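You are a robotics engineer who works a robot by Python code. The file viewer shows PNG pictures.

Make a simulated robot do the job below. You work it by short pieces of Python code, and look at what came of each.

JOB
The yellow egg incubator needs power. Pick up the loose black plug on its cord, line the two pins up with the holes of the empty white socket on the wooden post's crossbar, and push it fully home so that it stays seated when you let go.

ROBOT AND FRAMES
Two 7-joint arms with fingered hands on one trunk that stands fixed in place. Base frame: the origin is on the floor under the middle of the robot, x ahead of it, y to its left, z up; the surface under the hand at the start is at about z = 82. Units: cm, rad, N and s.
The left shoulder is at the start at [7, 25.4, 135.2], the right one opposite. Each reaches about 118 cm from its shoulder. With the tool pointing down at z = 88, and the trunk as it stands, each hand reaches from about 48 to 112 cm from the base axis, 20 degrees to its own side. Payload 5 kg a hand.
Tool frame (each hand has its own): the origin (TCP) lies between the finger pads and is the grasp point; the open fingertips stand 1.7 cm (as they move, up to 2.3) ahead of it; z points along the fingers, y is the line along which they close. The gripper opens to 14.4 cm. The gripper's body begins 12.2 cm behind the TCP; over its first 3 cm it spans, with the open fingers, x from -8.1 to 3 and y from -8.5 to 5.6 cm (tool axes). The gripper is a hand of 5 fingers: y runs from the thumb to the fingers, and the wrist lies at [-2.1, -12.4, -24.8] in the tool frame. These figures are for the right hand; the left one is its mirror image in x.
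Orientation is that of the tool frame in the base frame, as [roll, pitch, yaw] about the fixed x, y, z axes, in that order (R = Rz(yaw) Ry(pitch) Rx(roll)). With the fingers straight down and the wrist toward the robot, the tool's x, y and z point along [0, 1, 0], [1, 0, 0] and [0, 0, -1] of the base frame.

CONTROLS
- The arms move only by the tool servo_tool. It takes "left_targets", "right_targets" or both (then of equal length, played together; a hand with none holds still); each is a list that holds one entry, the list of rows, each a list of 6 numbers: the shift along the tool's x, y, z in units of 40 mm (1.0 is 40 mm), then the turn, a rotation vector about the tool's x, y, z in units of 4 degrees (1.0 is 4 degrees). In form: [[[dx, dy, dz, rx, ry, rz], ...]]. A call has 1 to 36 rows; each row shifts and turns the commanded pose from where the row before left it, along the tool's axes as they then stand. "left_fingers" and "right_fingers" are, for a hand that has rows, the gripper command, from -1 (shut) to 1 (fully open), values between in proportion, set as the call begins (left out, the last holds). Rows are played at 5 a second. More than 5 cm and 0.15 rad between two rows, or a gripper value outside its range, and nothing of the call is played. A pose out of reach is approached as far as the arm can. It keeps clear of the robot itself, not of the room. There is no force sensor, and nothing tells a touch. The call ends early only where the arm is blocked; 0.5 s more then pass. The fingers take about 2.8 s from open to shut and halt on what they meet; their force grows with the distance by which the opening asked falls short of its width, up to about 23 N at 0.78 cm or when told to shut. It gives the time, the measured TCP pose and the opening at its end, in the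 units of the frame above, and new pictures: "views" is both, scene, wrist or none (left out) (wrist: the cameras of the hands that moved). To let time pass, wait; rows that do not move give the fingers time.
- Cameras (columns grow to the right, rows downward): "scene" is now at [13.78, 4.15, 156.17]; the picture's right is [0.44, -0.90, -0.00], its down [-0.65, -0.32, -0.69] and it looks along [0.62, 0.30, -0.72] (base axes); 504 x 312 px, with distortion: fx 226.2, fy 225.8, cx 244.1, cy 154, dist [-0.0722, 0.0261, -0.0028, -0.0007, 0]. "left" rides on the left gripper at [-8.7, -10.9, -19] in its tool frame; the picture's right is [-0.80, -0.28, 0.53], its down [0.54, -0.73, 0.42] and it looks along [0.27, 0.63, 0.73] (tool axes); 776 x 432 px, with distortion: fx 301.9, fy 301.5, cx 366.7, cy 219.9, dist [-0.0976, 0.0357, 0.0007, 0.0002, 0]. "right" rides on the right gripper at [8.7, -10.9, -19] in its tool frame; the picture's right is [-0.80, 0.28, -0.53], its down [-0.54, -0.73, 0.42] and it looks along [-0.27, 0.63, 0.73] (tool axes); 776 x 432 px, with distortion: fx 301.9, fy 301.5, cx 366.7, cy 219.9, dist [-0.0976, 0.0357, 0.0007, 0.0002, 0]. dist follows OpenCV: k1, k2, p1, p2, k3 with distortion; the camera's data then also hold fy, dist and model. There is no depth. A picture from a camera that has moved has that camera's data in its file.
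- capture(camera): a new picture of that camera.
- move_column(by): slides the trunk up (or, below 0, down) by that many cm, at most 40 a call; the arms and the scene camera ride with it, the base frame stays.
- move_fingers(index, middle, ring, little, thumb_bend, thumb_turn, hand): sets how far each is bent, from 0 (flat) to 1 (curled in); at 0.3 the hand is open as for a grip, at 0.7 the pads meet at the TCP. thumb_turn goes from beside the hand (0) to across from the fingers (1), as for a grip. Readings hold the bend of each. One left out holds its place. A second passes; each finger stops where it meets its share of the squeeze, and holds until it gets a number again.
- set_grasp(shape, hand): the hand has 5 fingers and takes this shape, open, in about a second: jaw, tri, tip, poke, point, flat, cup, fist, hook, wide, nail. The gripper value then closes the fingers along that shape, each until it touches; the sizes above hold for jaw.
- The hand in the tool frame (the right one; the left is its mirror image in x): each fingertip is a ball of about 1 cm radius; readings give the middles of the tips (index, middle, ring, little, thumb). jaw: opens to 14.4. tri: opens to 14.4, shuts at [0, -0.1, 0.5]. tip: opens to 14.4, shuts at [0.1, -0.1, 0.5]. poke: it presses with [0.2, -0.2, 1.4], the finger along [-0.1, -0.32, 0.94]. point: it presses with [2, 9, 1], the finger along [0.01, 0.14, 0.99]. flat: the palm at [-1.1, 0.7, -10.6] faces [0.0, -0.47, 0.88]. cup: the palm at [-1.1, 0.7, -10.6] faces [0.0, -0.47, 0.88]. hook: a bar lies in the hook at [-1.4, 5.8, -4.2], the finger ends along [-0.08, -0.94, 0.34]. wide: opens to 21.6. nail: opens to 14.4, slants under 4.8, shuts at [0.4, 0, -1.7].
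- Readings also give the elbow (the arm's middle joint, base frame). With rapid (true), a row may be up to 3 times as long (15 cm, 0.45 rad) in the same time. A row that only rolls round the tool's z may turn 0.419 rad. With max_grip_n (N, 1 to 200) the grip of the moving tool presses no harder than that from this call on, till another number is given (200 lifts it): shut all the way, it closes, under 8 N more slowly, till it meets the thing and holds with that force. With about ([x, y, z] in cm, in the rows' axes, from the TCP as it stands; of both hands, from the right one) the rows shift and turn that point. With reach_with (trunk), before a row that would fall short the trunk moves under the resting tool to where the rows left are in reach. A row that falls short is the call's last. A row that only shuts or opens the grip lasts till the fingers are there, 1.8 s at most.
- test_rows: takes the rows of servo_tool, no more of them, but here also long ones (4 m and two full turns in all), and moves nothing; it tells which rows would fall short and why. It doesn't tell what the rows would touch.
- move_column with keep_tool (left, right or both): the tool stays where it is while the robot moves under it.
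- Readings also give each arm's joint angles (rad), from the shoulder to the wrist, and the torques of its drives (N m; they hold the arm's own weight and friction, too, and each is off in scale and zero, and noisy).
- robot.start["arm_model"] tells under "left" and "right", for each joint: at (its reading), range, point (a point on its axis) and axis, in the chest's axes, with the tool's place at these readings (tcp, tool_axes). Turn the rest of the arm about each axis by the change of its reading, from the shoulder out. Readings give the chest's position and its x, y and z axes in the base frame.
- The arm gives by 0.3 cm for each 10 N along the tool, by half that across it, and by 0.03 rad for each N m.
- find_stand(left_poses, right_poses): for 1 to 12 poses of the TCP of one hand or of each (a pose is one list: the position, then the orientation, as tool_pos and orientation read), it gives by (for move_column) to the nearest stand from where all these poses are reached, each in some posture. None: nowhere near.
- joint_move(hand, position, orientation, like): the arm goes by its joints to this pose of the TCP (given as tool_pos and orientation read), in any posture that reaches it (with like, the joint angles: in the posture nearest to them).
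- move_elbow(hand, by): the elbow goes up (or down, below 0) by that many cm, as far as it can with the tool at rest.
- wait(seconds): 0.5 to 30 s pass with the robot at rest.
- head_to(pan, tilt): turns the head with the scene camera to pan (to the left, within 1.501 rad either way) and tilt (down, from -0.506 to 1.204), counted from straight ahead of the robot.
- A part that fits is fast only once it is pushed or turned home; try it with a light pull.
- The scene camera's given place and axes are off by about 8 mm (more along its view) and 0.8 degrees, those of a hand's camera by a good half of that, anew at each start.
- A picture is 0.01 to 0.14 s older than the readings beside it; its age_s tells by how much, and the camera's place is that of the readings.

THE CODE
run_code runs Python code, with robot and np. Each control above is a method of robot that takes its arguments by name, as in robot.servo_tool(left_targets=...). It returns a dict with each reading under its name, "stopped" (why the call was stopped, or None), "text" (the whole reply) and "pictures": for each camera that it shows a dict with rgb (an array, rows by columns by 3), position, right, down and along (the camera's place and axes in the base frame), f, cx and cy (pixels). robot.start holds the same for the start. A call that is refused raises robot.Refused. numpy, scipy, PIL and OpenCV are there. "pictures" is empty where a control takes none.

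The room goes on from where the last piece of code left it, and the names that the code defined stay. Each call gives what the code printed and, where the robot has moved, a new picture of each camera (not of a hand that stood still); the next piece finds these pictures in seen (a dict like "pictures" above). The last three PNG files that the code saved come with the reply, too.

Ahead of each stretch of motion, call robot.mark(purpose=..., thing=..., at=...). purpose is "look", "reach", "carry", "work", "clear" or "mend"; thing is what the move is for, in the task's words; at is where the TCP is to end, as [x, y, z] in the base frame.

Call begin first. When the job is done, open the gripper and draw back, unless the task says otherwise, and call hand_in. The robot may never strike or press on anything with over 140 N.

Request:
begin()

```text
The code runs in /workdir/runs/start0.
time_s: 0.0
left_tool_pos: [62.57, 50.12, 131.29]
left_orientation: [-3.14, -0.001, 1.573]
left_opening: 14.37
left_shape: jaw
left_bend: [0.3, 0.3, 0.3, 0.3, 0.3, 0.97]
left_fingertips: [[-0.86, 8.15, 0.48], [1.65, 8.18, 0.58], [3.92, 8.39, 0.05], [6.04, 7.95, -2.66], [0.01, -8.29, 0.33]]
left_joint angles: [0.857, 1.126, -0.112, 2.007, 1.211, -1.85, 0.456]
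left_joint torques: [34.94, 14.43, 15.17, 1.38, -1.4, 2.06, 0.02]
left_elbow: [24.8, 67.38, 124.47]
right_tool_pos: [80.69, -1.36, 129.12]
right_orientation: [-3.14, 0.0, 1.571]
right_opening: 14.37
right_shape: jaw
right_bend: [0.3, 0.3, 0.3, 0.3, 0.3, 0.97]
right_fingertips: [[0.9, 8.09, 0.47], [-1.61, 8.21, 0.61], [-3.87, 8.27, -0.06], [-6.08, 7.95, -2.6], [-0.07, -8.33, 0.24]]
right_joint angles: [1.845, 0.449, -1.527, 1.63, -1.916, 1.471, -1.95]
right_joint torques: [44.6, 0.53, 20.5, -4.1, -2.26, -1.0, 0.07]
right_elbow: [48.81, -42.69, 147.09]
trunk travel left (down, up): [-45.0, 49.0]
chest position: [0.77, 0.28, 135.17]
chest axes: [[1.0, 0.0004, -0.0056], [-0.0004, 1.0, -0.002], [0.0056, 0.002, 1.0]]
head pan, tilt: [0.452, 0.801]
at 0 s; pictures: scene, right, left
```

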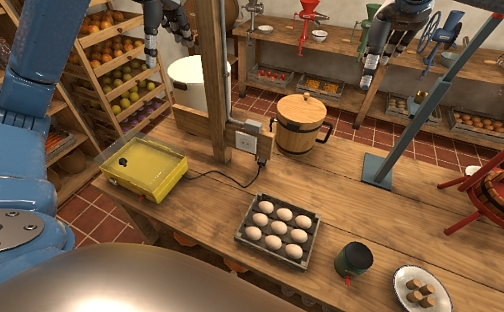

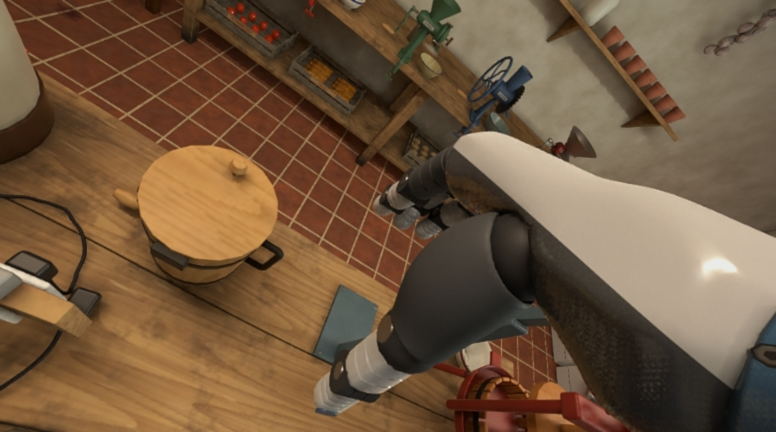

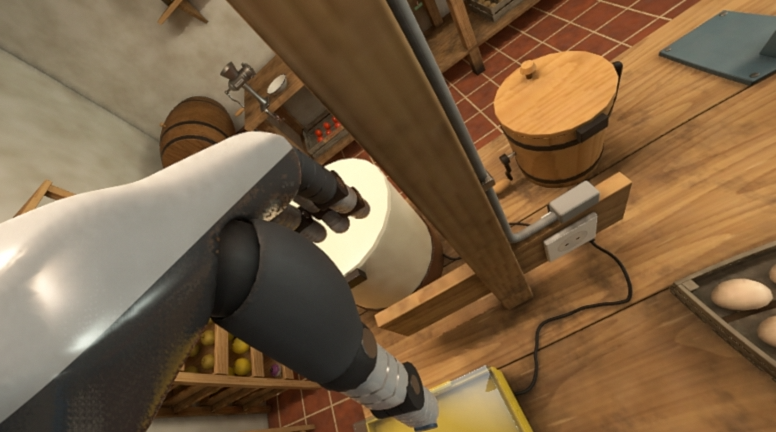

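```python
import numpy as np, cv2, pickle
from PIL import Image
S=robot.start
print(S.keys())
for k,p in S['pictures'].items():
    print(k,{a:(b if a!='rgb' else b.shape) for a,b in p.items()})
def crop(p,x0,y0,x1,y1,s,name):
    im=Image.fromarray(p['rgb']).crop((x0,y0,x1,y1)).resize((int((x1-x0)*s),int((y1-y0)*s)),Image.BICUBIC); im.save(name)
P0=S['pictures']
crop(P0['scene'],180,90,330,210,7,'a.png')
crop(P0['left'],480,150,680,320,5,'b.png')
crop(P0['right'],0,180,180,400,5,'c.png')
print(S['arm_model'])
```

```text
dict_keys(['stopped', 'text', 'time_s', 'left_tool_pos', 'left_orientation', 'left_opening', 'left_shape', 'left_bend', 'left_fingertips', 'left_joint angles', 'left_joint torques', 'left_elbow', 'right_tool_pos', 'right_orientation', 'right_opening', 'right_shape', 'right_bend', 'right_fingertips', 'right_joint angles', 'right_joint torques', 'right_elbow', 'trunk travel left (down, up)', 'chest position', 'chest axes', 'head pan, tilt', 'pictures', 'arm_model'])
scene {'position': array([ 13.78,   4.15, 156.17]), 'right': array([ 4.369e-01, -8.995e-01, -7.000e-04]), 'down': array([-0.6499, -0.3152, -0.6915]), 'along': array([ 0.6218,  0.3026, -0.7223]), 'f': 226.2, 'cx': 244.1, 'cy': 154.0, 'fy': 225.8, 'dist': array([-0.0722,  0.0261, -0.0028, -0.0007,  0.    ]), 'model': 'radial', 'age_s': 0.02, 'rgb': (312, 504, 3)}
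right {'position': array([ 69.79,   7.36, 148.08]), 'right': array([ 0.2853, -0.7961,  0.5335]), 'down': array([-0.7259, -0.5431, -0.422 ]), 'along': array([ 0.6258, -0.2668, -0.7329]), 'f': 301.9, 'cx': 366.7, 'cy': 219.9, 'fy': 301.5, 'dist': array([-0.0976,  0.0357,  0.0007,  0.0002,  0.    ]), 'model': 'radial', 'age_s': 0.042, 'rgb': (432, 776, 3)}
left {'position': array([ 51.88,  41.38, 150.41]), 'right': array([-0.2847, -0.7974, -0.5322]), 'down': array([-0.7272,  0.5413, -0.4222]), 'along': array([ 0.6247,  0.2668, -0.7338]), 'f': 301.9, 'cx': 366.7, 'cy': 219.9, 'fy': 301.5, 'dist': array([-0.0976,  0.0357,  0.0007,  0.0002,  0.    ]), 'model': 'radial', 'age_s': 0.029, 'rgb': (432, 776, 3)}
{'left': {'at': [0.85765, 1.12504, -0.111, 2.00661, 1.21108, -1.85022, 0.45623], 'range': [[-1.15192, 2.96706], [-0.40143, 2.56563], [-2.56563, 2.56563], [0.03491, 2.51327], [-2.86234, 2.86234], [-2.00713, 2.00713], [-3.00197, 3.00197]], 'point': [[6.24, 16.9, 0.11], [6.24, 25.1, 0.13], [10.84, 37.78, -3.78], [24.11, 67.18, -10.48], [33.36, 64.1, -0.06], [48.53, 51.6, 21.77], [51.88, 51.61, 17.41]], 'axis': [[0.0, -1.0, -0.002], [0.65, -0.0015, 0.7599], [-0.3277, -0.9028, 0.2785], [0.6095, -0.4272, -0.6679], [-0.5161, 0.4256, -0.7433], [-0.3487, -0.897, -0.2716], [-0.6096, -0.003, 0.7927]], 'slides': [False, False, False, False, False, False, False], 'tcp': [61.2, 49.56, -2.94], 'tool_axes': [[-0.0007, 1.0, 0.0033], [1.0, 0.0006, 0.0098], [0.0098, 0.0033, -0.9999]]}, 'right': {'at': [1.84534, 0.44803, -1.52786, 1.63049, -1.91637, 1.47096, -1.94883], 'range': [[-1.15192, 2.96706], [-0.40143, 2.56563], [-2.56563, 2.56563], [0.03491, 2.51327], [-2.86234, 2.86234], [-2.00713, 2.00713], [-3.00197, 3.00197]], 'point': [[6.24, -17.44, 0.05], [6.24, -25.64, 0.03], [18.4, -31.73, 3.52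], [48.2, -42.77, 12.22], [56.18, -31.33, 15.17], [66.51, -4.17, 19.5], [69.87, -4.16, 15.15]], 'axis': [[0.0, -1.0, -0.002], [0.2765, 0.0019, -0.961], [0.8662, -0.4337, 0.2483], [-0.2941, -0.0406, 0.9549], [0.3516, 0.9244, 0.1476], [-0.7366, 0.3705, -0.5659], [0.61, 0.0023, -0.7924]], 'slides': [False, False, False, False, False, False, False], 'tcp': [79.2, -1.97, -5.18], 'tool_axes': [[-0.0002, 1.0, 0.0028], [0.9999, 0.0001, 0.0102], [0.0102, 0.0028, -0.9999]]}}
at 0 s; pictures: a.png, b.png, c.png
```

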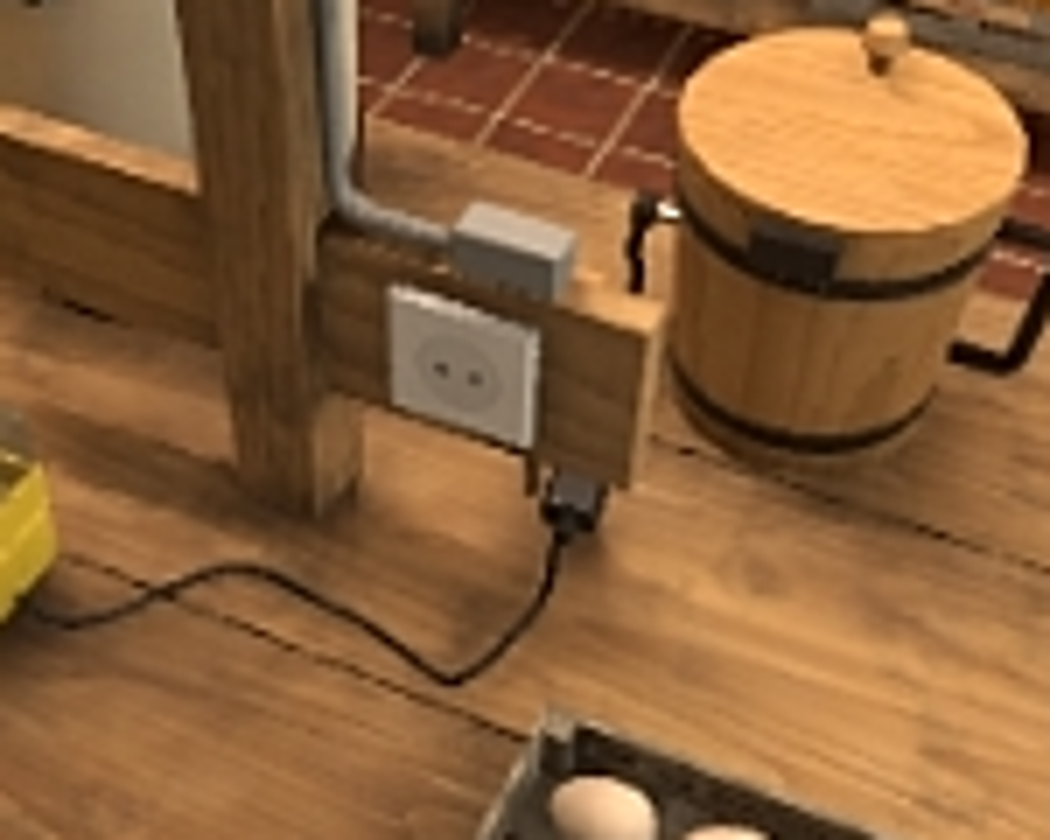

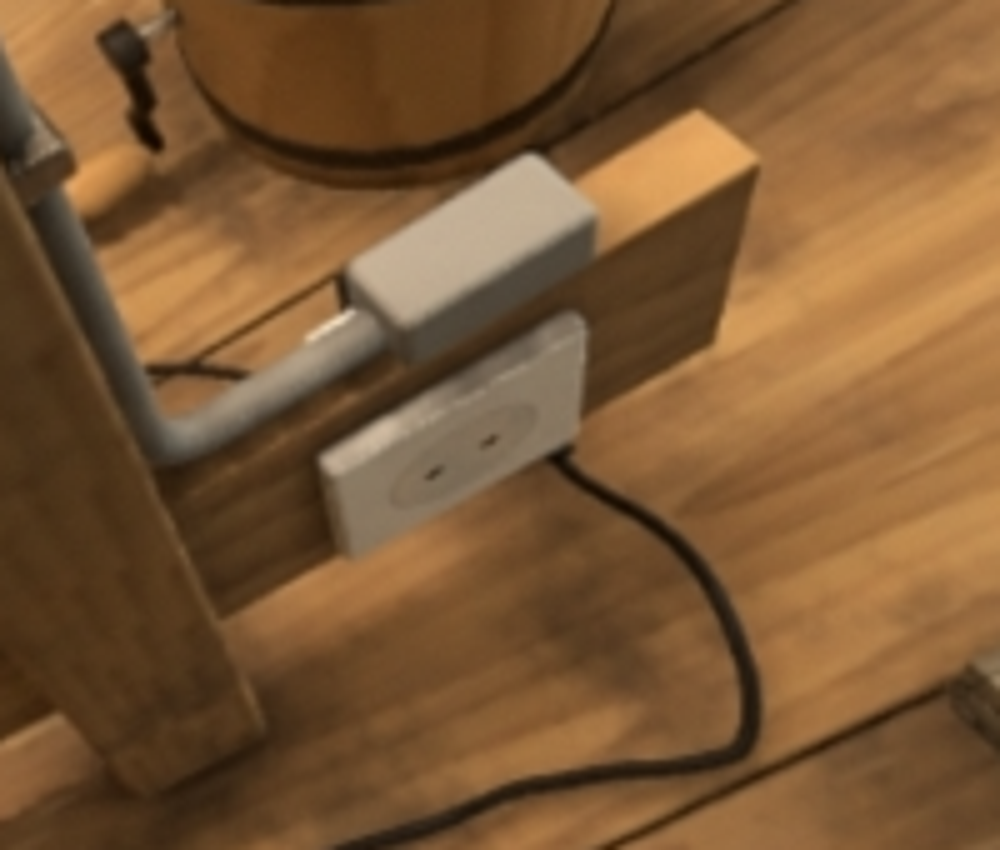

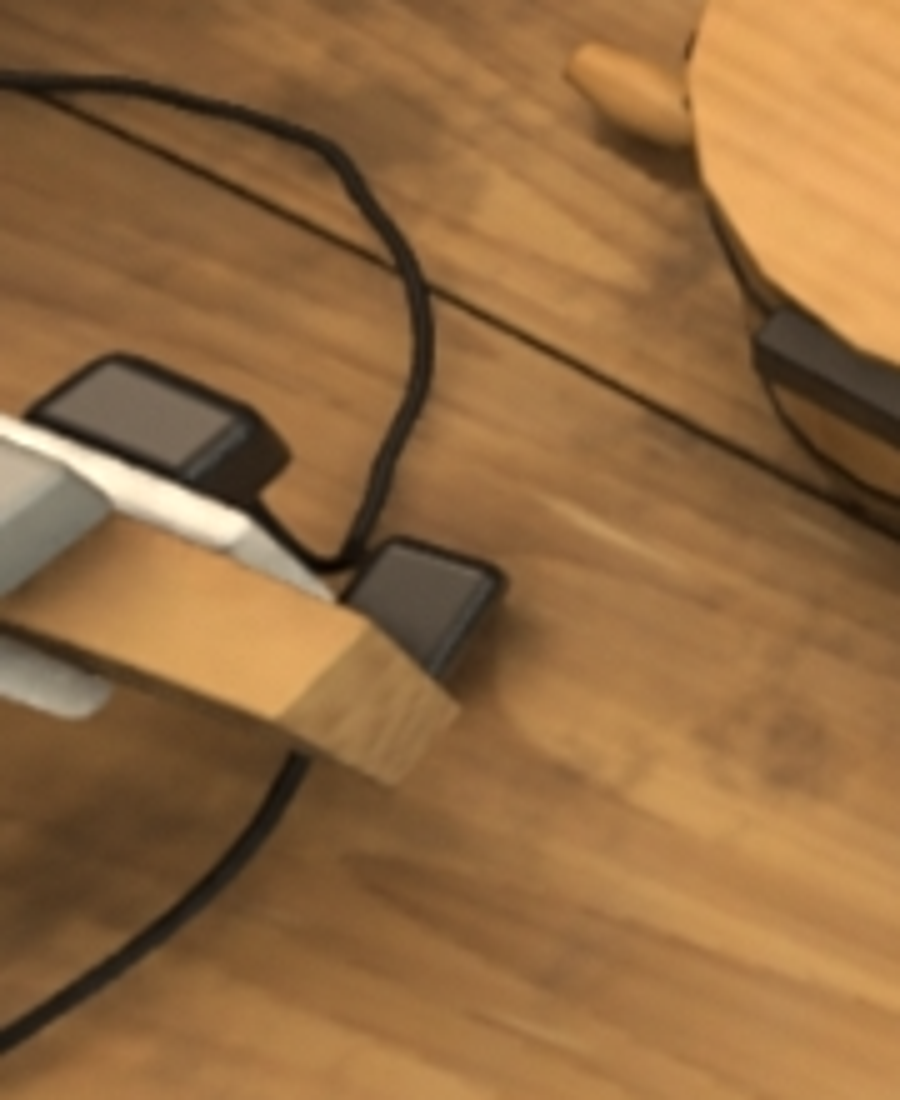

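```python
from scipy.spatial.transform import Rotation as Rot
np.set_printoptions(precision=2,suppress=True)
def Kof(p): return np.array([[p['f'],0,p['cx']],[0,p['fy'],p['cy']],[0,0,1.]])
def Rc(p): return np.array([p['right'],p['down'],p['along']]).T
def ray(p,u,v):
    n=cv2.undistortPointsIter(np.array([[[u,v]]],float),Kof(p),np.array(p['dist'],float),None,None,(3,100,1e-9))[0,0]
    d=Rc(p)@np.array([n[0],n[1],1]); return np.array(p['position'],float),d/np.linalg.norm(d)
def proj(p,X):
    X=np.atleast_2d(np.array(X,float)); c=(X-p['position'])@Rc(p)
    return cv2.projectPoints(c.reshape(-1,1,3),np.zeros(3),np.zeros(3),Kof(p),np.array(p['dist'],float))[0].reshape(-1,2)
def onz(p,u,v,z):
    o,d=ray(p,u,v); return o+d*(z-o[2])/d[2]
def tri(*obs):
    A=np.zeros((3,3));b=np.zeros(3);rs=[]
    for p,u,v in obs:
        o,d=ray(p,u,v);M=np.eye(3)-np.outer(d,d);A+=M;b+=M@o;rs.append((o,M))
    X=np.linalg.solve(A,b); return X,np.array([np.linalg.norm(M@(X-o)) for o,M in rs])
def cp(x0,y0,s): return lambda a,b:(x0+a/s-0.5,y0+b/s-0.5)
a=cp(180,90,7);b=cp(480,150,5);c=cp(0,180,5)
sc,L,R=P0['scene'],P0['left'],P0['right']
print('hole L',tri((sc,*a(441,369)),(L,*b(434,473))))
print('hole R',tri((sc,*a(475,379)),(L,*b(489,441))))
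print('bar top front end',tri((sc,*a(645,335)),(L,*b(759,162)),(R,*c(275,720))))
print('bar top back end',tri((sc,*a(663,303)),(L,*b(699,110)),(R,*c(367,617))))
print('bar bottom front end',tri((sc,*a(632,490)),(L,*b(715,343)),(R,*c(395,785))))
print('plate TL',tri((sc,*a(391,290)),(L,*b(325,470))))
print('plate TR',tri((sc,*a(532,330)),(L,*b(585,322))))
print('plate BL',tri((sc,*a(391,403)),(L,*b(352,557))))
print('post base fr',tri((sc,*a(318,518)),(L,*b(265,738))))
print('cord kink',tri((sc,*a(452,683)),(L,*b(742,752))))
for z in (82,84,85):
  print(z,'plug far corners',onz(R,*c(395,540),z),onz(R,*c(503,572),z),onz(R,*c(345,598),z),onz(R,*c(440,675),z))
  print(' scene',onz(sc,*a(548,500),z),onz(sc,*a(595,515),z),onz(sc,*a(562,540),z))
print('cord',onz(R,*c(298,760),82.3),onz(R,*c(220,870),82.3),onz(R,*c(0,1045),82.3))
```

```text
hole L (array([68.22, 30.97, 99.29]), array([0.33, 0.33]))
hole R (array([68.29, 29.08, 99.26]), array([0.28, 0.28]))
bar top front end (array([ 70.42,  20.16, 103.83]), array([0.89, 0.65, 0.74]))
bar top back end (array([ 72.66,  20.17, 104.14]), array([0.81, 0.72, 0.78]))
bar bottom front end (array([70.44, 20.05, 92.35]), array([0.72, 0.68, 0.74]))
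plate TL (array([ 68.63,  34.05, 103.23]), array([0.3, 0.3]))
plate TR (array([ 68.41,  26.09, 103.76]), array([0.26, 0.26]))
plate BL (array([68.29, 33.98, 95.48]), array([0.43, 0.43]))
post base fr (array([67.37, 39.07, 84.16]), array([0.21, 0.21]))
cord kink (array([59.47, 26.2 , 84.92]), array([0.2, 0.2]))
82 plug far corners [77.53 27.3  82.  ] [78.07 24.08 82.  ] [75.42 27.1  82.  ] [74.56 23.31 82.  ]
 scene [76.45 27.94 82.  ] [76.57 24.78 82.  ] [73.78 25.83 82.  ]
84 plug far corners [77.29 26.7  84.  ] [77.82 23.57 84.  ] [75.25 26.5  84.  ] [74.42 22.83 84.  ]
 scene [74.76 27.29 84.  ] [74.88 24.23 84.  ] [72.16 25.25 84.  ]
85 plug far corners [77.18 26.39 85.  ] [77.69 23.32 85.  ] [75.17 26.21 85.  ] [74.35 22.59 85.  ]
 scene [73.91 26.97 85.  ] [74.03 23.95 85.  ] [71.35 24.95 85.  ]
cord [71.   24.56 82.3 ] [67.89 23.92 82.3 ] [63.17 24.56 82.3 ]
at 0 s; pictures: none, as the robot has not moved
```

```python
def crop(p,x0,y0,x1,y1,s,name,g=1.0):
    im=p['rgb'][y0:y1,x0:x1].astype(float)/255
    im=(np.clip(im,0,1)**g*255).astype(np.uint8)
    Image.fromarray(im).resize((int((x1-x0)*s),int((y1-y0)*s)),Image.LANCZOS).save(name)
crop(sc,240,145,285,185,20,'a.png',0.6)
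crop(sc,0,0,504,312,3,'b.png',0.85)
crop(R,0,235,120,345,9,'c.png',0.6)
```

```text
at 0 s; pictures: a.png, b.png, c.png
```

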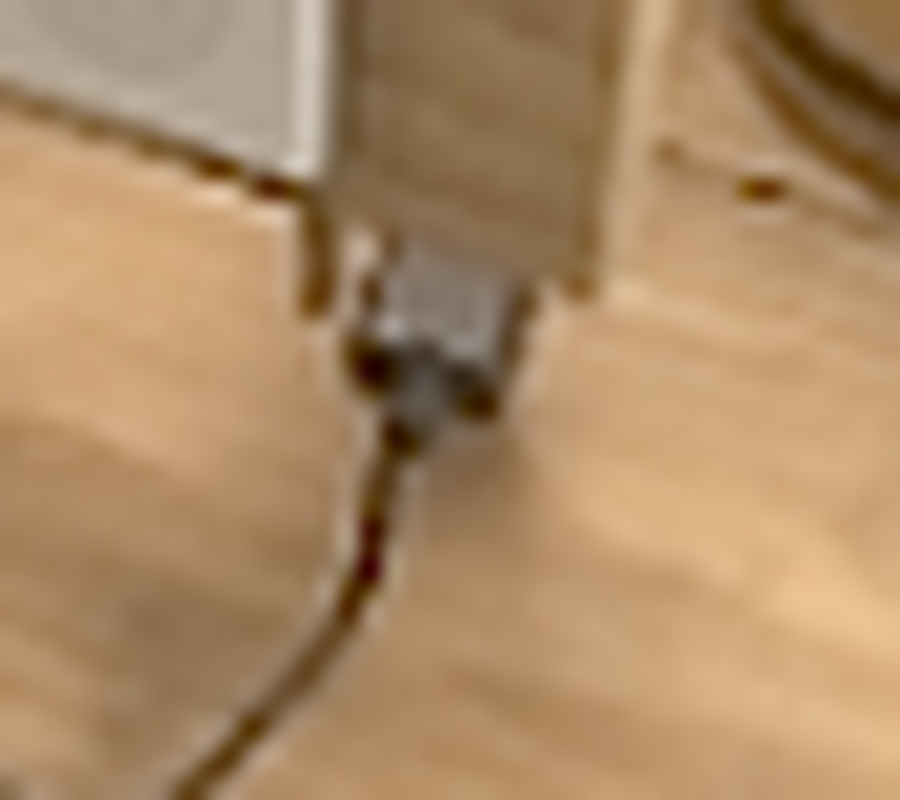

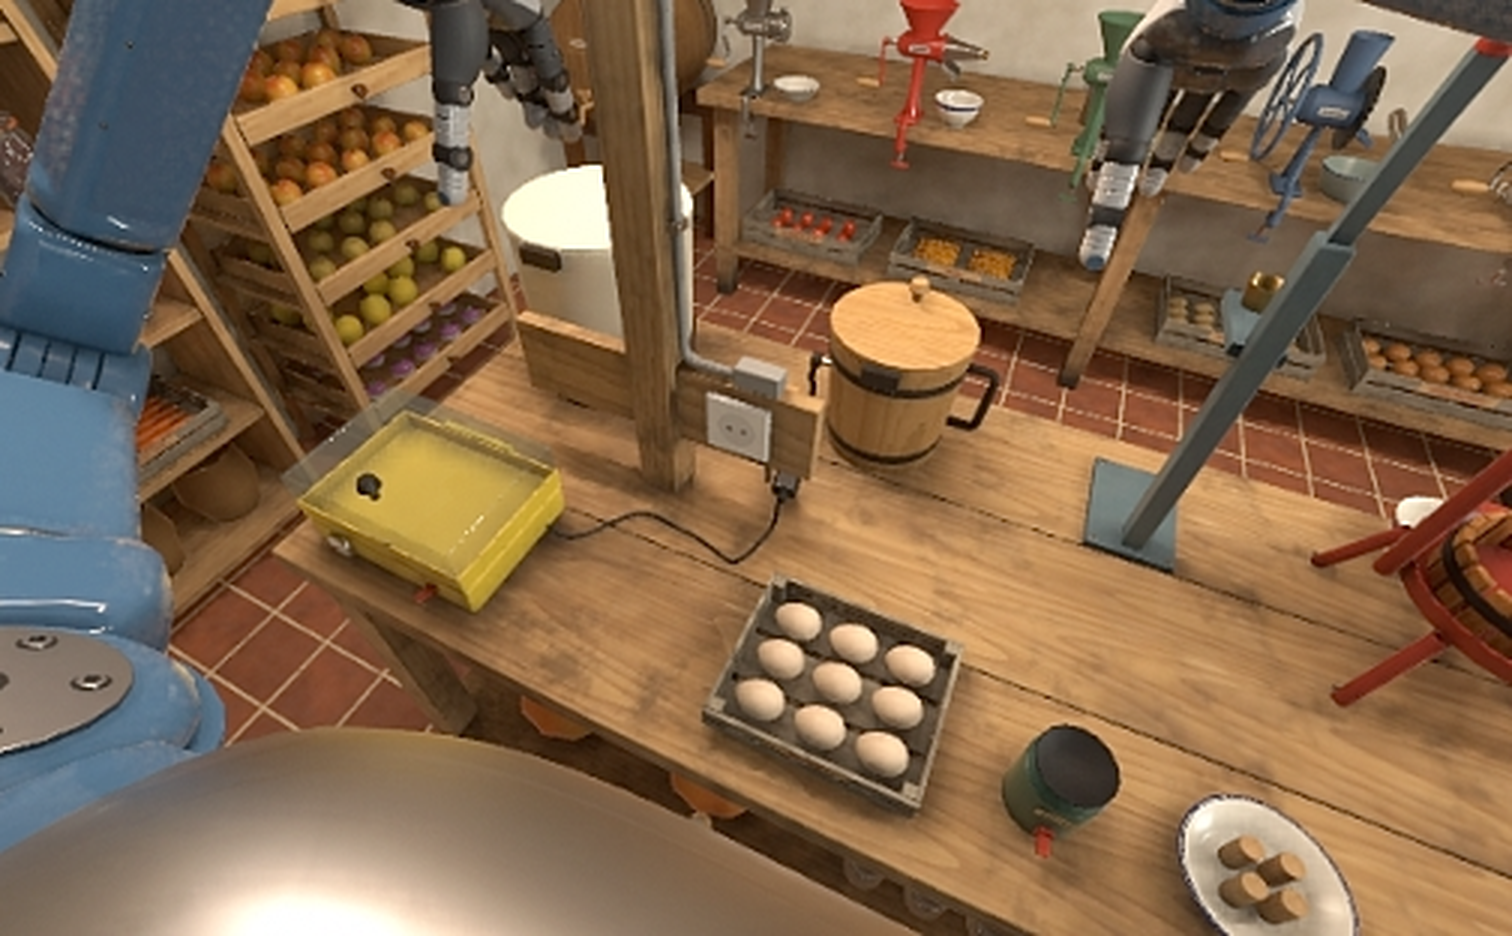

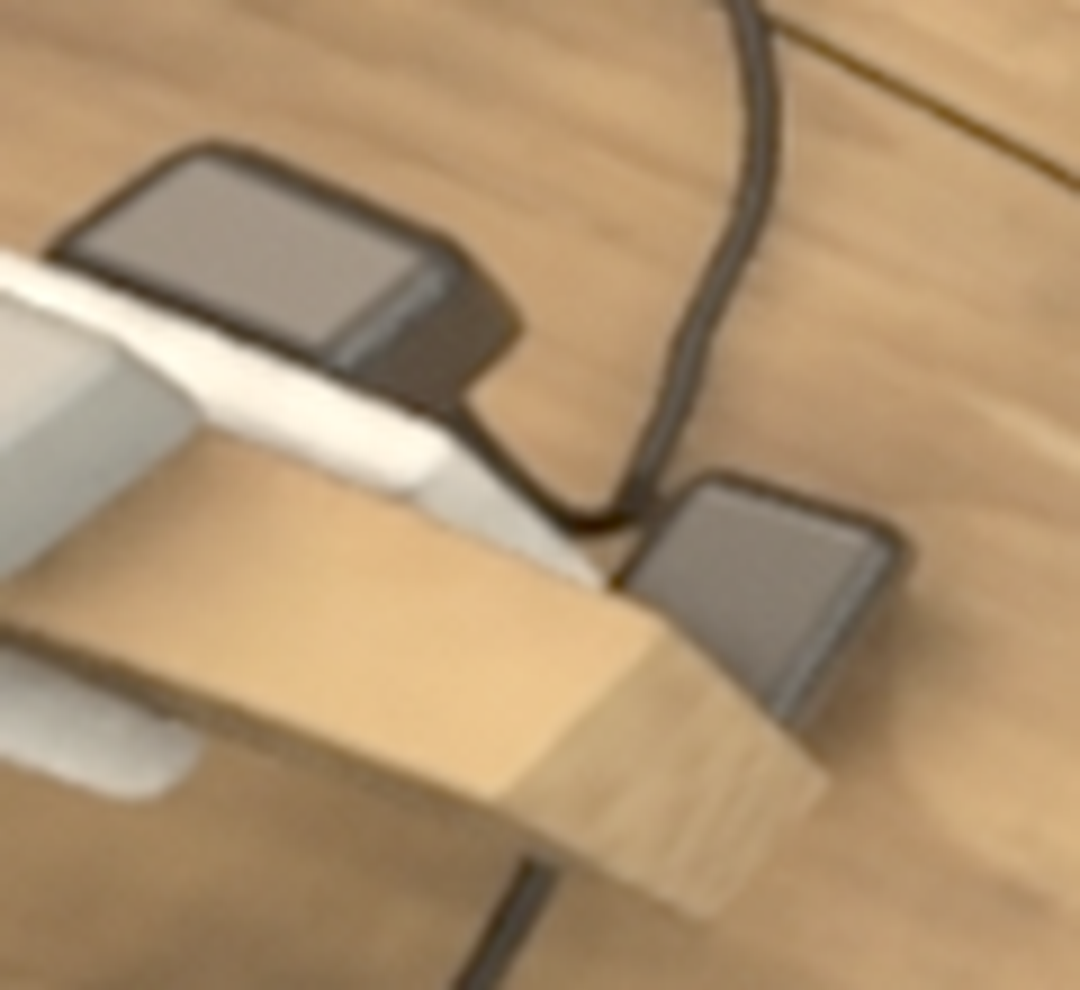

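```python
crop(L,470,0,776,200,5,'a.png',0.8)
crop(R,90,120,400,380,4,'b.png',0.8)
crop(sc,255,80,415,200,9,'c.png',0.8)
```

```text
at 0 s; pictures: a.png, b.png, c.png
```

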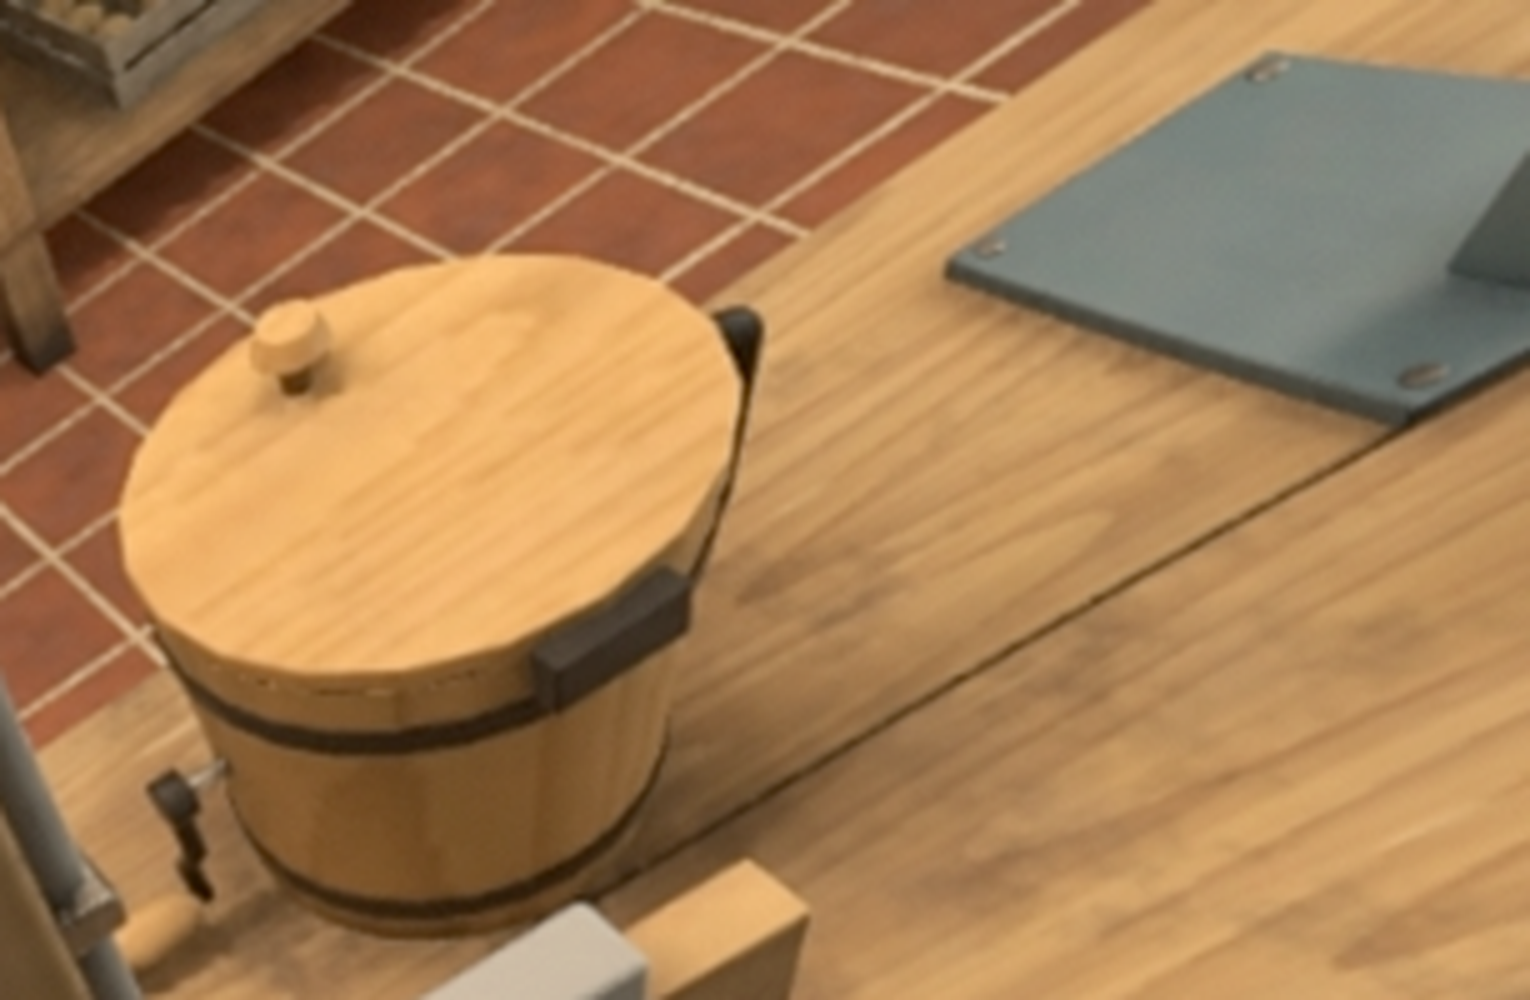

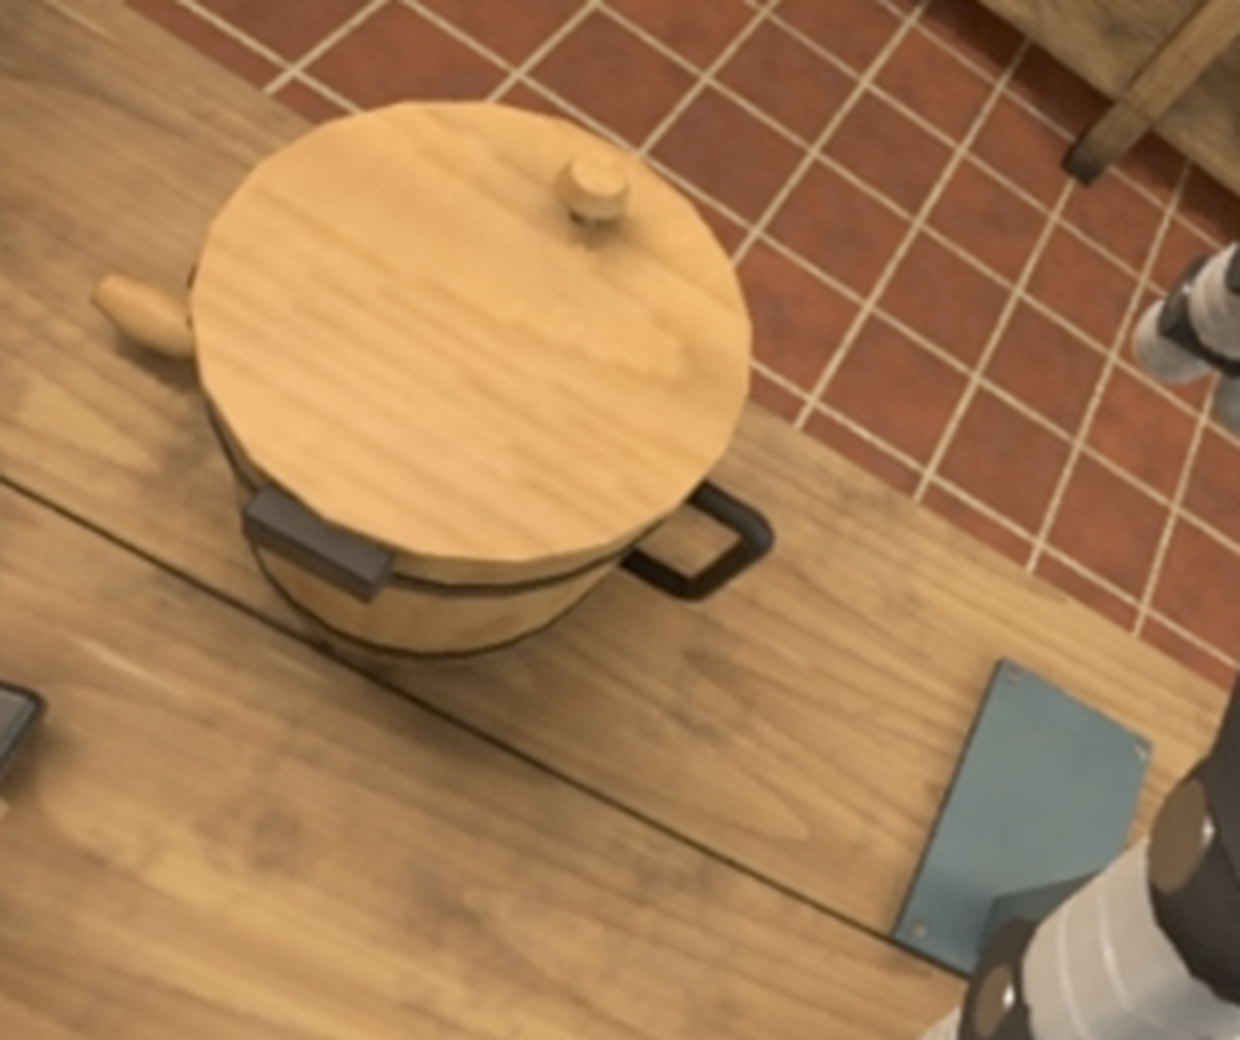

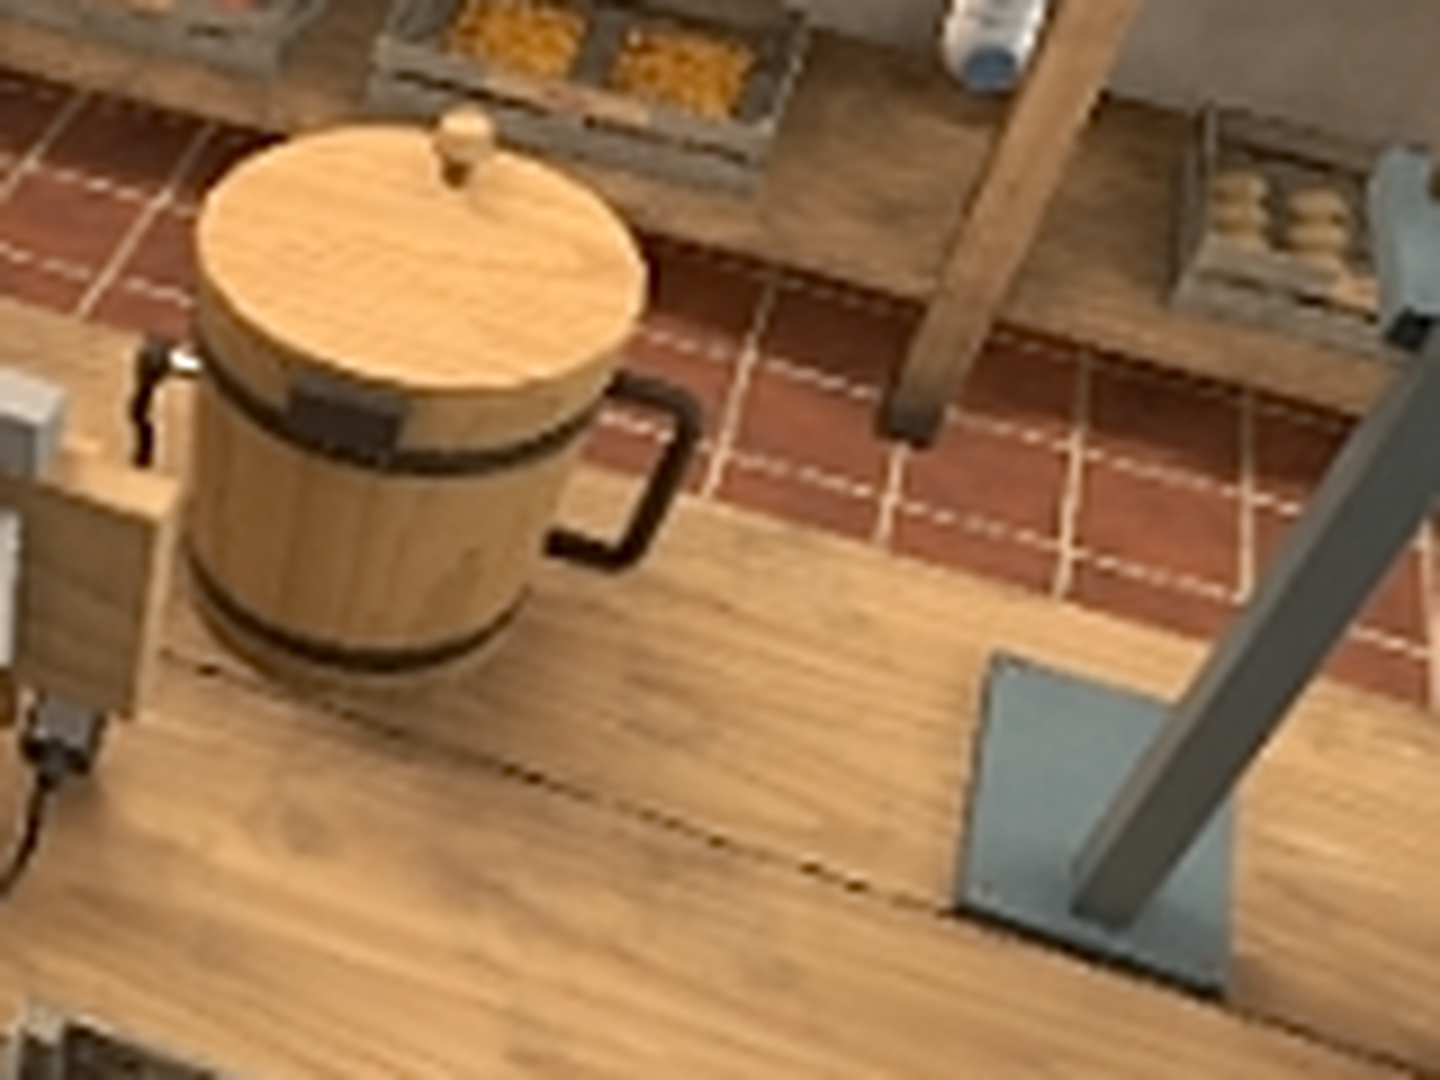

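```python
from scipy.optimize import least_squares
l2=cp(470,0,5); r2=cp(90,120,4); s2=cp(255,80,9); s3=cp(0,0,3)
for p,n in ((sc,'scene'),(L,'left'),(R,'right')): p['cam']=n
OBS={
'holeL':[(sc,*a(441,369)),(L,*b(434,473))],
'holeR':[(sc,*a(475,379)),(L,*b(489,441))],
'barTF':[(sc,*a(645,335)),(L,*b(759,162)),(R,*c(275,720))],
'barTB':[(sc,*a(663,303)),(L,*b(699,110)),(R,*c(367,617))],
'barBF':[(sc,*a(632,490)),(L,*b(715,343)),(R,*c(395,785))],
'plateTL':[(sc,*a(391,290)),(L,*b(325,470))],
'plateTR':[(sc,*a(532,330)),(L,*b(585,322))],
'plateBL':[(sc,*a(391,403)),(L,*b(352,557))],
'postFR':[(sc,*a(318,518)),(L,*b(265,738))],
'postFL':[(sc,*a(238,490)),(L,*b(142,800))],
'kink':[(sc,*a(452,683)),(L,*b(742,752))],
'knob':[(sc,*s2(467,125)),(L,*l2(290,322)),(R,*r2(597,175))],
'st1':[(sc,*s2(993,652)),(L,*l2(945,262)),(R,*r2(1003,660))],
'st2':[(sc,*s2(955,912)),(L,*l2(1408,428)),(R,*r2(893,940))],
'st3':[(L,*l2(1272,50)),(R,*r2(1152,742))],
'scr1':[(L,*l2(990,247)),(R,*r2(1014,679))],
'scr2':[(L,*l2(1424,374)),(R,*r2(919,930))],
'scr3':[(L,*l2(1267,69)),(R,*r2(1140,750))],
'hinge':[(sc,*s2(405,400)),(L,*l2(690,580)),(R,*r2(378,580))],
'knot':[(sc,*s2(305,822)),(R,*r2(270,835))],
'leg':[(sc,*s2(922,448)),(R,*r2(1087,184))],
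}
ZP={'postFR':'t','postFL':'t','st2':'t','knot':'t','leg':0}
def corr(p,e):
    q=dict(p); M=Rc(p); q['position']=np.array(p['position'])+M@e[:3]
    M2=M@Rot.from_rotvec(e[3:]).as_matrix(); q['right'],q['down'],q['along']=M2.T; return q
CAMS=['scene','left','right']
def BA(OBS,ZP,extra=None,verbose=True):
    names=list(OBS); X0=[tri(*OBS[n])[0] for n in names]
    def res(v):
        E={k:v[6*i:6*i+6] for i,k in enumerate(CAMS)}; zt=v[18]; X=dict(zip(names,v[19:].reshape(-1,3)))
        r=[]; cache={}
        for n in names:
            for p,u,w in OBS[n]:
                if id(p) not in cache: cache[id(p)]=corr(p,E[p['cam']])
                r+=list((proj(cache[id(p)],X[n])[0]-[u,w])/0.5)
            if n in ZP: r.append((X[n][2]-(zt if ZP[n]=='t' else ZP[n]))/0.1)
        r.append((zt-82)/0.4)
        r+=list(E['scene']/np.array([.5,.5,.9,.009,.009,.009]))
        for k in('left','right'): r+=list(E[k]/np.array([.3,.3,.5,.005,.005,.005]))
        if extra: r+=list(extra(E,X))
        return np.array(r)
    s=least_squares(res,np.r_[np.zeros(18),82,np.ravel(X0)],loss='soft_l1')
    v=s.x;E={k:v[6*i:6*i+6] for i,k in enumerate(CAMS)};X=dict(zip(names,v[19:].reshape(-1,3)))
    if verbose:
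        print('zt',v[18],'cost',s.cost)
        for k in E: print(k,E[k][:3],np.degrees(E[k][3:]))
        for n in names: print(n,X[n],[np.round(np.linalg.norm(proj(corr(p,E[p['cam']]),X[n])[0]-[u,w]),1).item() for p,u,w in OBS[n]])
    return E,X,v[18]
E,X,zt=BA(OBS,ZP)
def C(p): return corr(p,E[p['cam']])
for z in (83,84,85,86,87):
  print(z,'R',onz(C(R),*c(395,540),z),onz(C(R),*c(503,572),z),onz(C(R),*c(345,598),z),onz(C(R),*c(440,675),z))
  print('   scene',onz(C(sc),*a(553,497),z),onz(C(sc),*a(595,510),z),onz(C(sc),*a(562,535),z),'L',onz(C(L),*b(562,455),z))
```

```text
zt 82.10376627745708 cost 12.301781636800124
scene [ 0.59  0.16 -0.31] [-0.07  0.32 -0.03]
left [-0.29 -0.07  0.6 ] [ 0.11 -0.03 -0.23]
right [-0.08  0.23 -0.2 ] [-0.1  -0.06 -0.  ]
holeL [69.6  30.71 97.73] [0.2, 0.1]
holeR [69.65 28.79 97.69] [0.0, 0.0]
barTF [ 70.71  19.88 103.64] [0.5, 0.4, 0.2]
barTB [ 72.96  19.92 103.89] [0.2, 0.6, 0.6]
barBF [70.69 19.82 92.  ] [0.4, 0.2, 0.0]
plateTL [ 69.99  33.91 101.76] [0.0, 0.0]
plateTR [ 69.76  25.73 102.31] [0.0, 0.0]
plateBL [69.75 33.74 93.78] [0.7, 0.2]
postFR [68.7  39.05 82.11] [0.4, 0.2]
postFL [68.75 44.58 82.11] [0.3, 0.1]
kink [60.57 25.84 83.01] [0.3, 0.1]
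knob [ 99.59  15.89 106.5 ] [0.4, 0.2, 0.1]
st1 [102.71 -16.12  82.82] [0.1, 0.4, 0.4]
st2 [ 84.91 -16.4   82.08] [0.1, 0.5, 0.5]
st3 [102.31 -27.37  83.76] [0.3, 0.6]
scr1 [101.77 -17.09  83.22] [0.3, 0.4]
scr2 [ 85.8  -17.15  83.36] [0.1, 0.2]
scr3 [101.65 -26.76  83.57] [0.0, 0.1]
hinge [ 82.94  13.39 102.42] [1.1, 0.2, 0.1]
knot [76.72 13.   82.12] [0.8, 0.2]
leg [235.94 -26.9   -0.  ] [0.1, 0.1]
83 R [76.98 27.   83.  ] [77.51 23.83 83.  ] [74.91 26.81 83.  ] [74.06 23.08 83.  ]
   scene [76.14 26.24 83.  ] [76.27 23.47 83.  ] [73.5  24.51 83.  ] L [72.58 23.46 83.  ]
84 R [76.87 26.7  84.  ] [77.39 23.58 84.  ] [74.83 26.51 84.  ] [73.99 22.83 84.  ]
   scene [75.29 25.93 84.  ] [75.42 23.2  84.  ] [72.68 24.23 84.  ] L [72.28 23.74 84.  ]
85 R [76.75 26.4  85.  ] [77.27 23.32 85.  ] [74.74 26.21 85.  ] [73.92 22.59 85.  ]
   scene [74.43 25.62 85.  ] [74.57 22.93 85.  ] [71.87 23.94 85.  ] L [71.98 24.01 85.  ]
86 R [76.64 26.09 86.  ] [77.14 23.07 86.  ] [74.66 25.91 86.  ] [73.85 22.35 86.  ]
   scene [73.58 25.31 86.  ] [73.71 22.65 86.  ] [71.05 23.65 86.  ] L [71.68 24.28 86.  ]
87 R [76.52 25.79 87.  ] [77.02 22.82 87.  ] [74.58 25.61 87.  ] [73.78 22.11 87.  ]
   scene [72.73 25.   87.  ] [72.86 22.38 87.  ] [70.24 23.37 87.  ] L [71.38 24.55 87.  ]
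at 0 s; pictures: none, as the robot has not moved
```

```python
Cs,CL,CR=C(sc),C(L),C(R)
print('crate far-left top',tri((Cs,*s3(778,577)),(CL,674,285)))
for z in (86,88): print(z,[onz(Cs,*s3(*q),z) for q in ((778,577),(962,645),(920,800),(703,712))])
print('incub bottom',onz(Cs,*s3(472,612),82),onz(Cs,*s3(563,520),82))
print('incub corner',tri((Cs,*s3(558,470)),(CL,497,368)))
for z in (88,90,94): print(z,[onz(Cs,*s3(*q),z) for q in ((558,470),(470,580),(300,500),(405,410))])
print('table edge',onz(Cs,*s3(275,550),82),onz(Cs,*s3(700,810),82))
print('cord',[onz(Cs,*s3(*q),82.4) for q in ((552,530),(570,537),(600,526),(645,514),(690,532),(733,562),(755,548),(772,527))])
def onx(p,u,v,x):
    o,d=ray(p,u,v); return o+d*(x-o[0])/d[0]
c2=cp(0,235,9)
for z in (99,99.5,100): print('far plug top',z,[onz(CR,*c2(*q),z) for q in ((45,255),(205,140),(455,240),(325,372))])
print('far cord',onz(CR,*c2(610,525),82.4))
print('jbox',tri((Cs,*a(555,262)),(CL,*b(597,215))))
AM=S['arm_model']['left']
def FK(q,chest=None,hand='left'):
    m=S['arm_model'][hand]; Rm=np.eye(3);t=np.zeros(3);pts=[]
    for i in range(7):
        p=np.array(m['point'][i]);ax=np.array(m['axis'][i]);ax=ax/np.linalg.norm(ax)
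        pts.append(Rm@p+t)
        Ri=Rot.from_rotvec(ax*(q[i]-m['at'][i])).as_matrix()
        t=Rm@(p-Ri@p)+t;Rm=Rm@Ri
    ch=np.array(S['chest position']) if chest is None else chest;A=np.array(S['chest axes']).T
    return A@(Rm@np.array(m['tcp'])+t)+ch, A@Rm@np.array(m['tool_axes']).T,[A@p+ch for p in pts]
print(FK(S['left_joint angles'])[:2])
```

```text
crate far-left top (array([59.6 , 19.35, 85.02]), array([0.24, 0.24]))
86 [array([59.18, 18.99, 86.  ]), array([59.65, -3.98, 86.  ]), array([40.8 , -4.23, 86.  ]), array([39.7 , 19.34, 86.  ])]
88 [array([57.89, 18.55, 88.  ]), array([58.34, -3.77, 88.  ]), array([40.03, -4.01, 88.  ]), array([38.96, 18.89, 88.  ])]
incub bottom [39.85 52.46 82.  ] [57.35 50.84 82.  ]
incub corner (array([58.88, 50.84, 90.83]), array([0.03, 0.03]))
88 [array([60.85, 52.86, 88.  ]), array([41.13, 51.69, 88.  ]), array([40.73, 81.21, 88.  ]), array([60.81, 81.49, 88.  ])]
90 [array([59.47, 51.42, 90.  ]), array([40.33, 50.27, 90.  ]), array([39.94, 78.93, 90.  ]), array([59.43, 79.21, 90.  ])]
94 [array([56.71, 48.52, 94.  ]), array([38.72, 47.45, 94.  ]), array([38.36, 74.38, 94.  ]), array([56.67, 74.64, 94.  ])]
table edge [35.09 83.67 82.  ] [31.63 15.64 82.  ]
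cord [array([54.97, 50.91, 82.4 ]), array([55.07, 47.96, 82.4 ]), array([58.51, 45.32, 82.4 ]), array([63.11, 40.81, 82.4 ]), array([63.06, 33.6 , 82.4 ]), array([61.11, 26.1 , 82.4 ]), array([64.48, 24.43, 82.4 ]), array([68.79, 23.81, 82.4 ])]
far plug top 99 [array([74.39, 29.63, 99.  ]), array([76.26, 29.63, 99.  ]), array([76.41, 26.69, 99.  ]), array([74.39, 26.46, 99.  ])]
far plug top 99.5 [array([74.34, 29.4 , 99.5 ]), array([76.2, 29.4, 99.5]), array([76.34, 26.49, 99.5 ]), array([74.34, 26.26, 99.5 ])]
far plug top 100 [array([ 74.29,  29.18, 100.  ]), array([ 76.13,  29.17, 100.  ]), array([ 76.27,  26.29, 100.  ]), array([ 74.29,  26.07, 100.  ])]
far cord [75.69 27.81 82.4 ]
jbox (array([ 70.57,  24.97, 106.51]), array([0.06, 0.06]))
(array([ 61.92,  49.88, 131.73]), array([[-0.,  1.,  0.],
       [ 1.,  0.,  0.],
       [ 0.,  0., -1.]]))
at 0 s; pictures: none, as the robot has not moved
```

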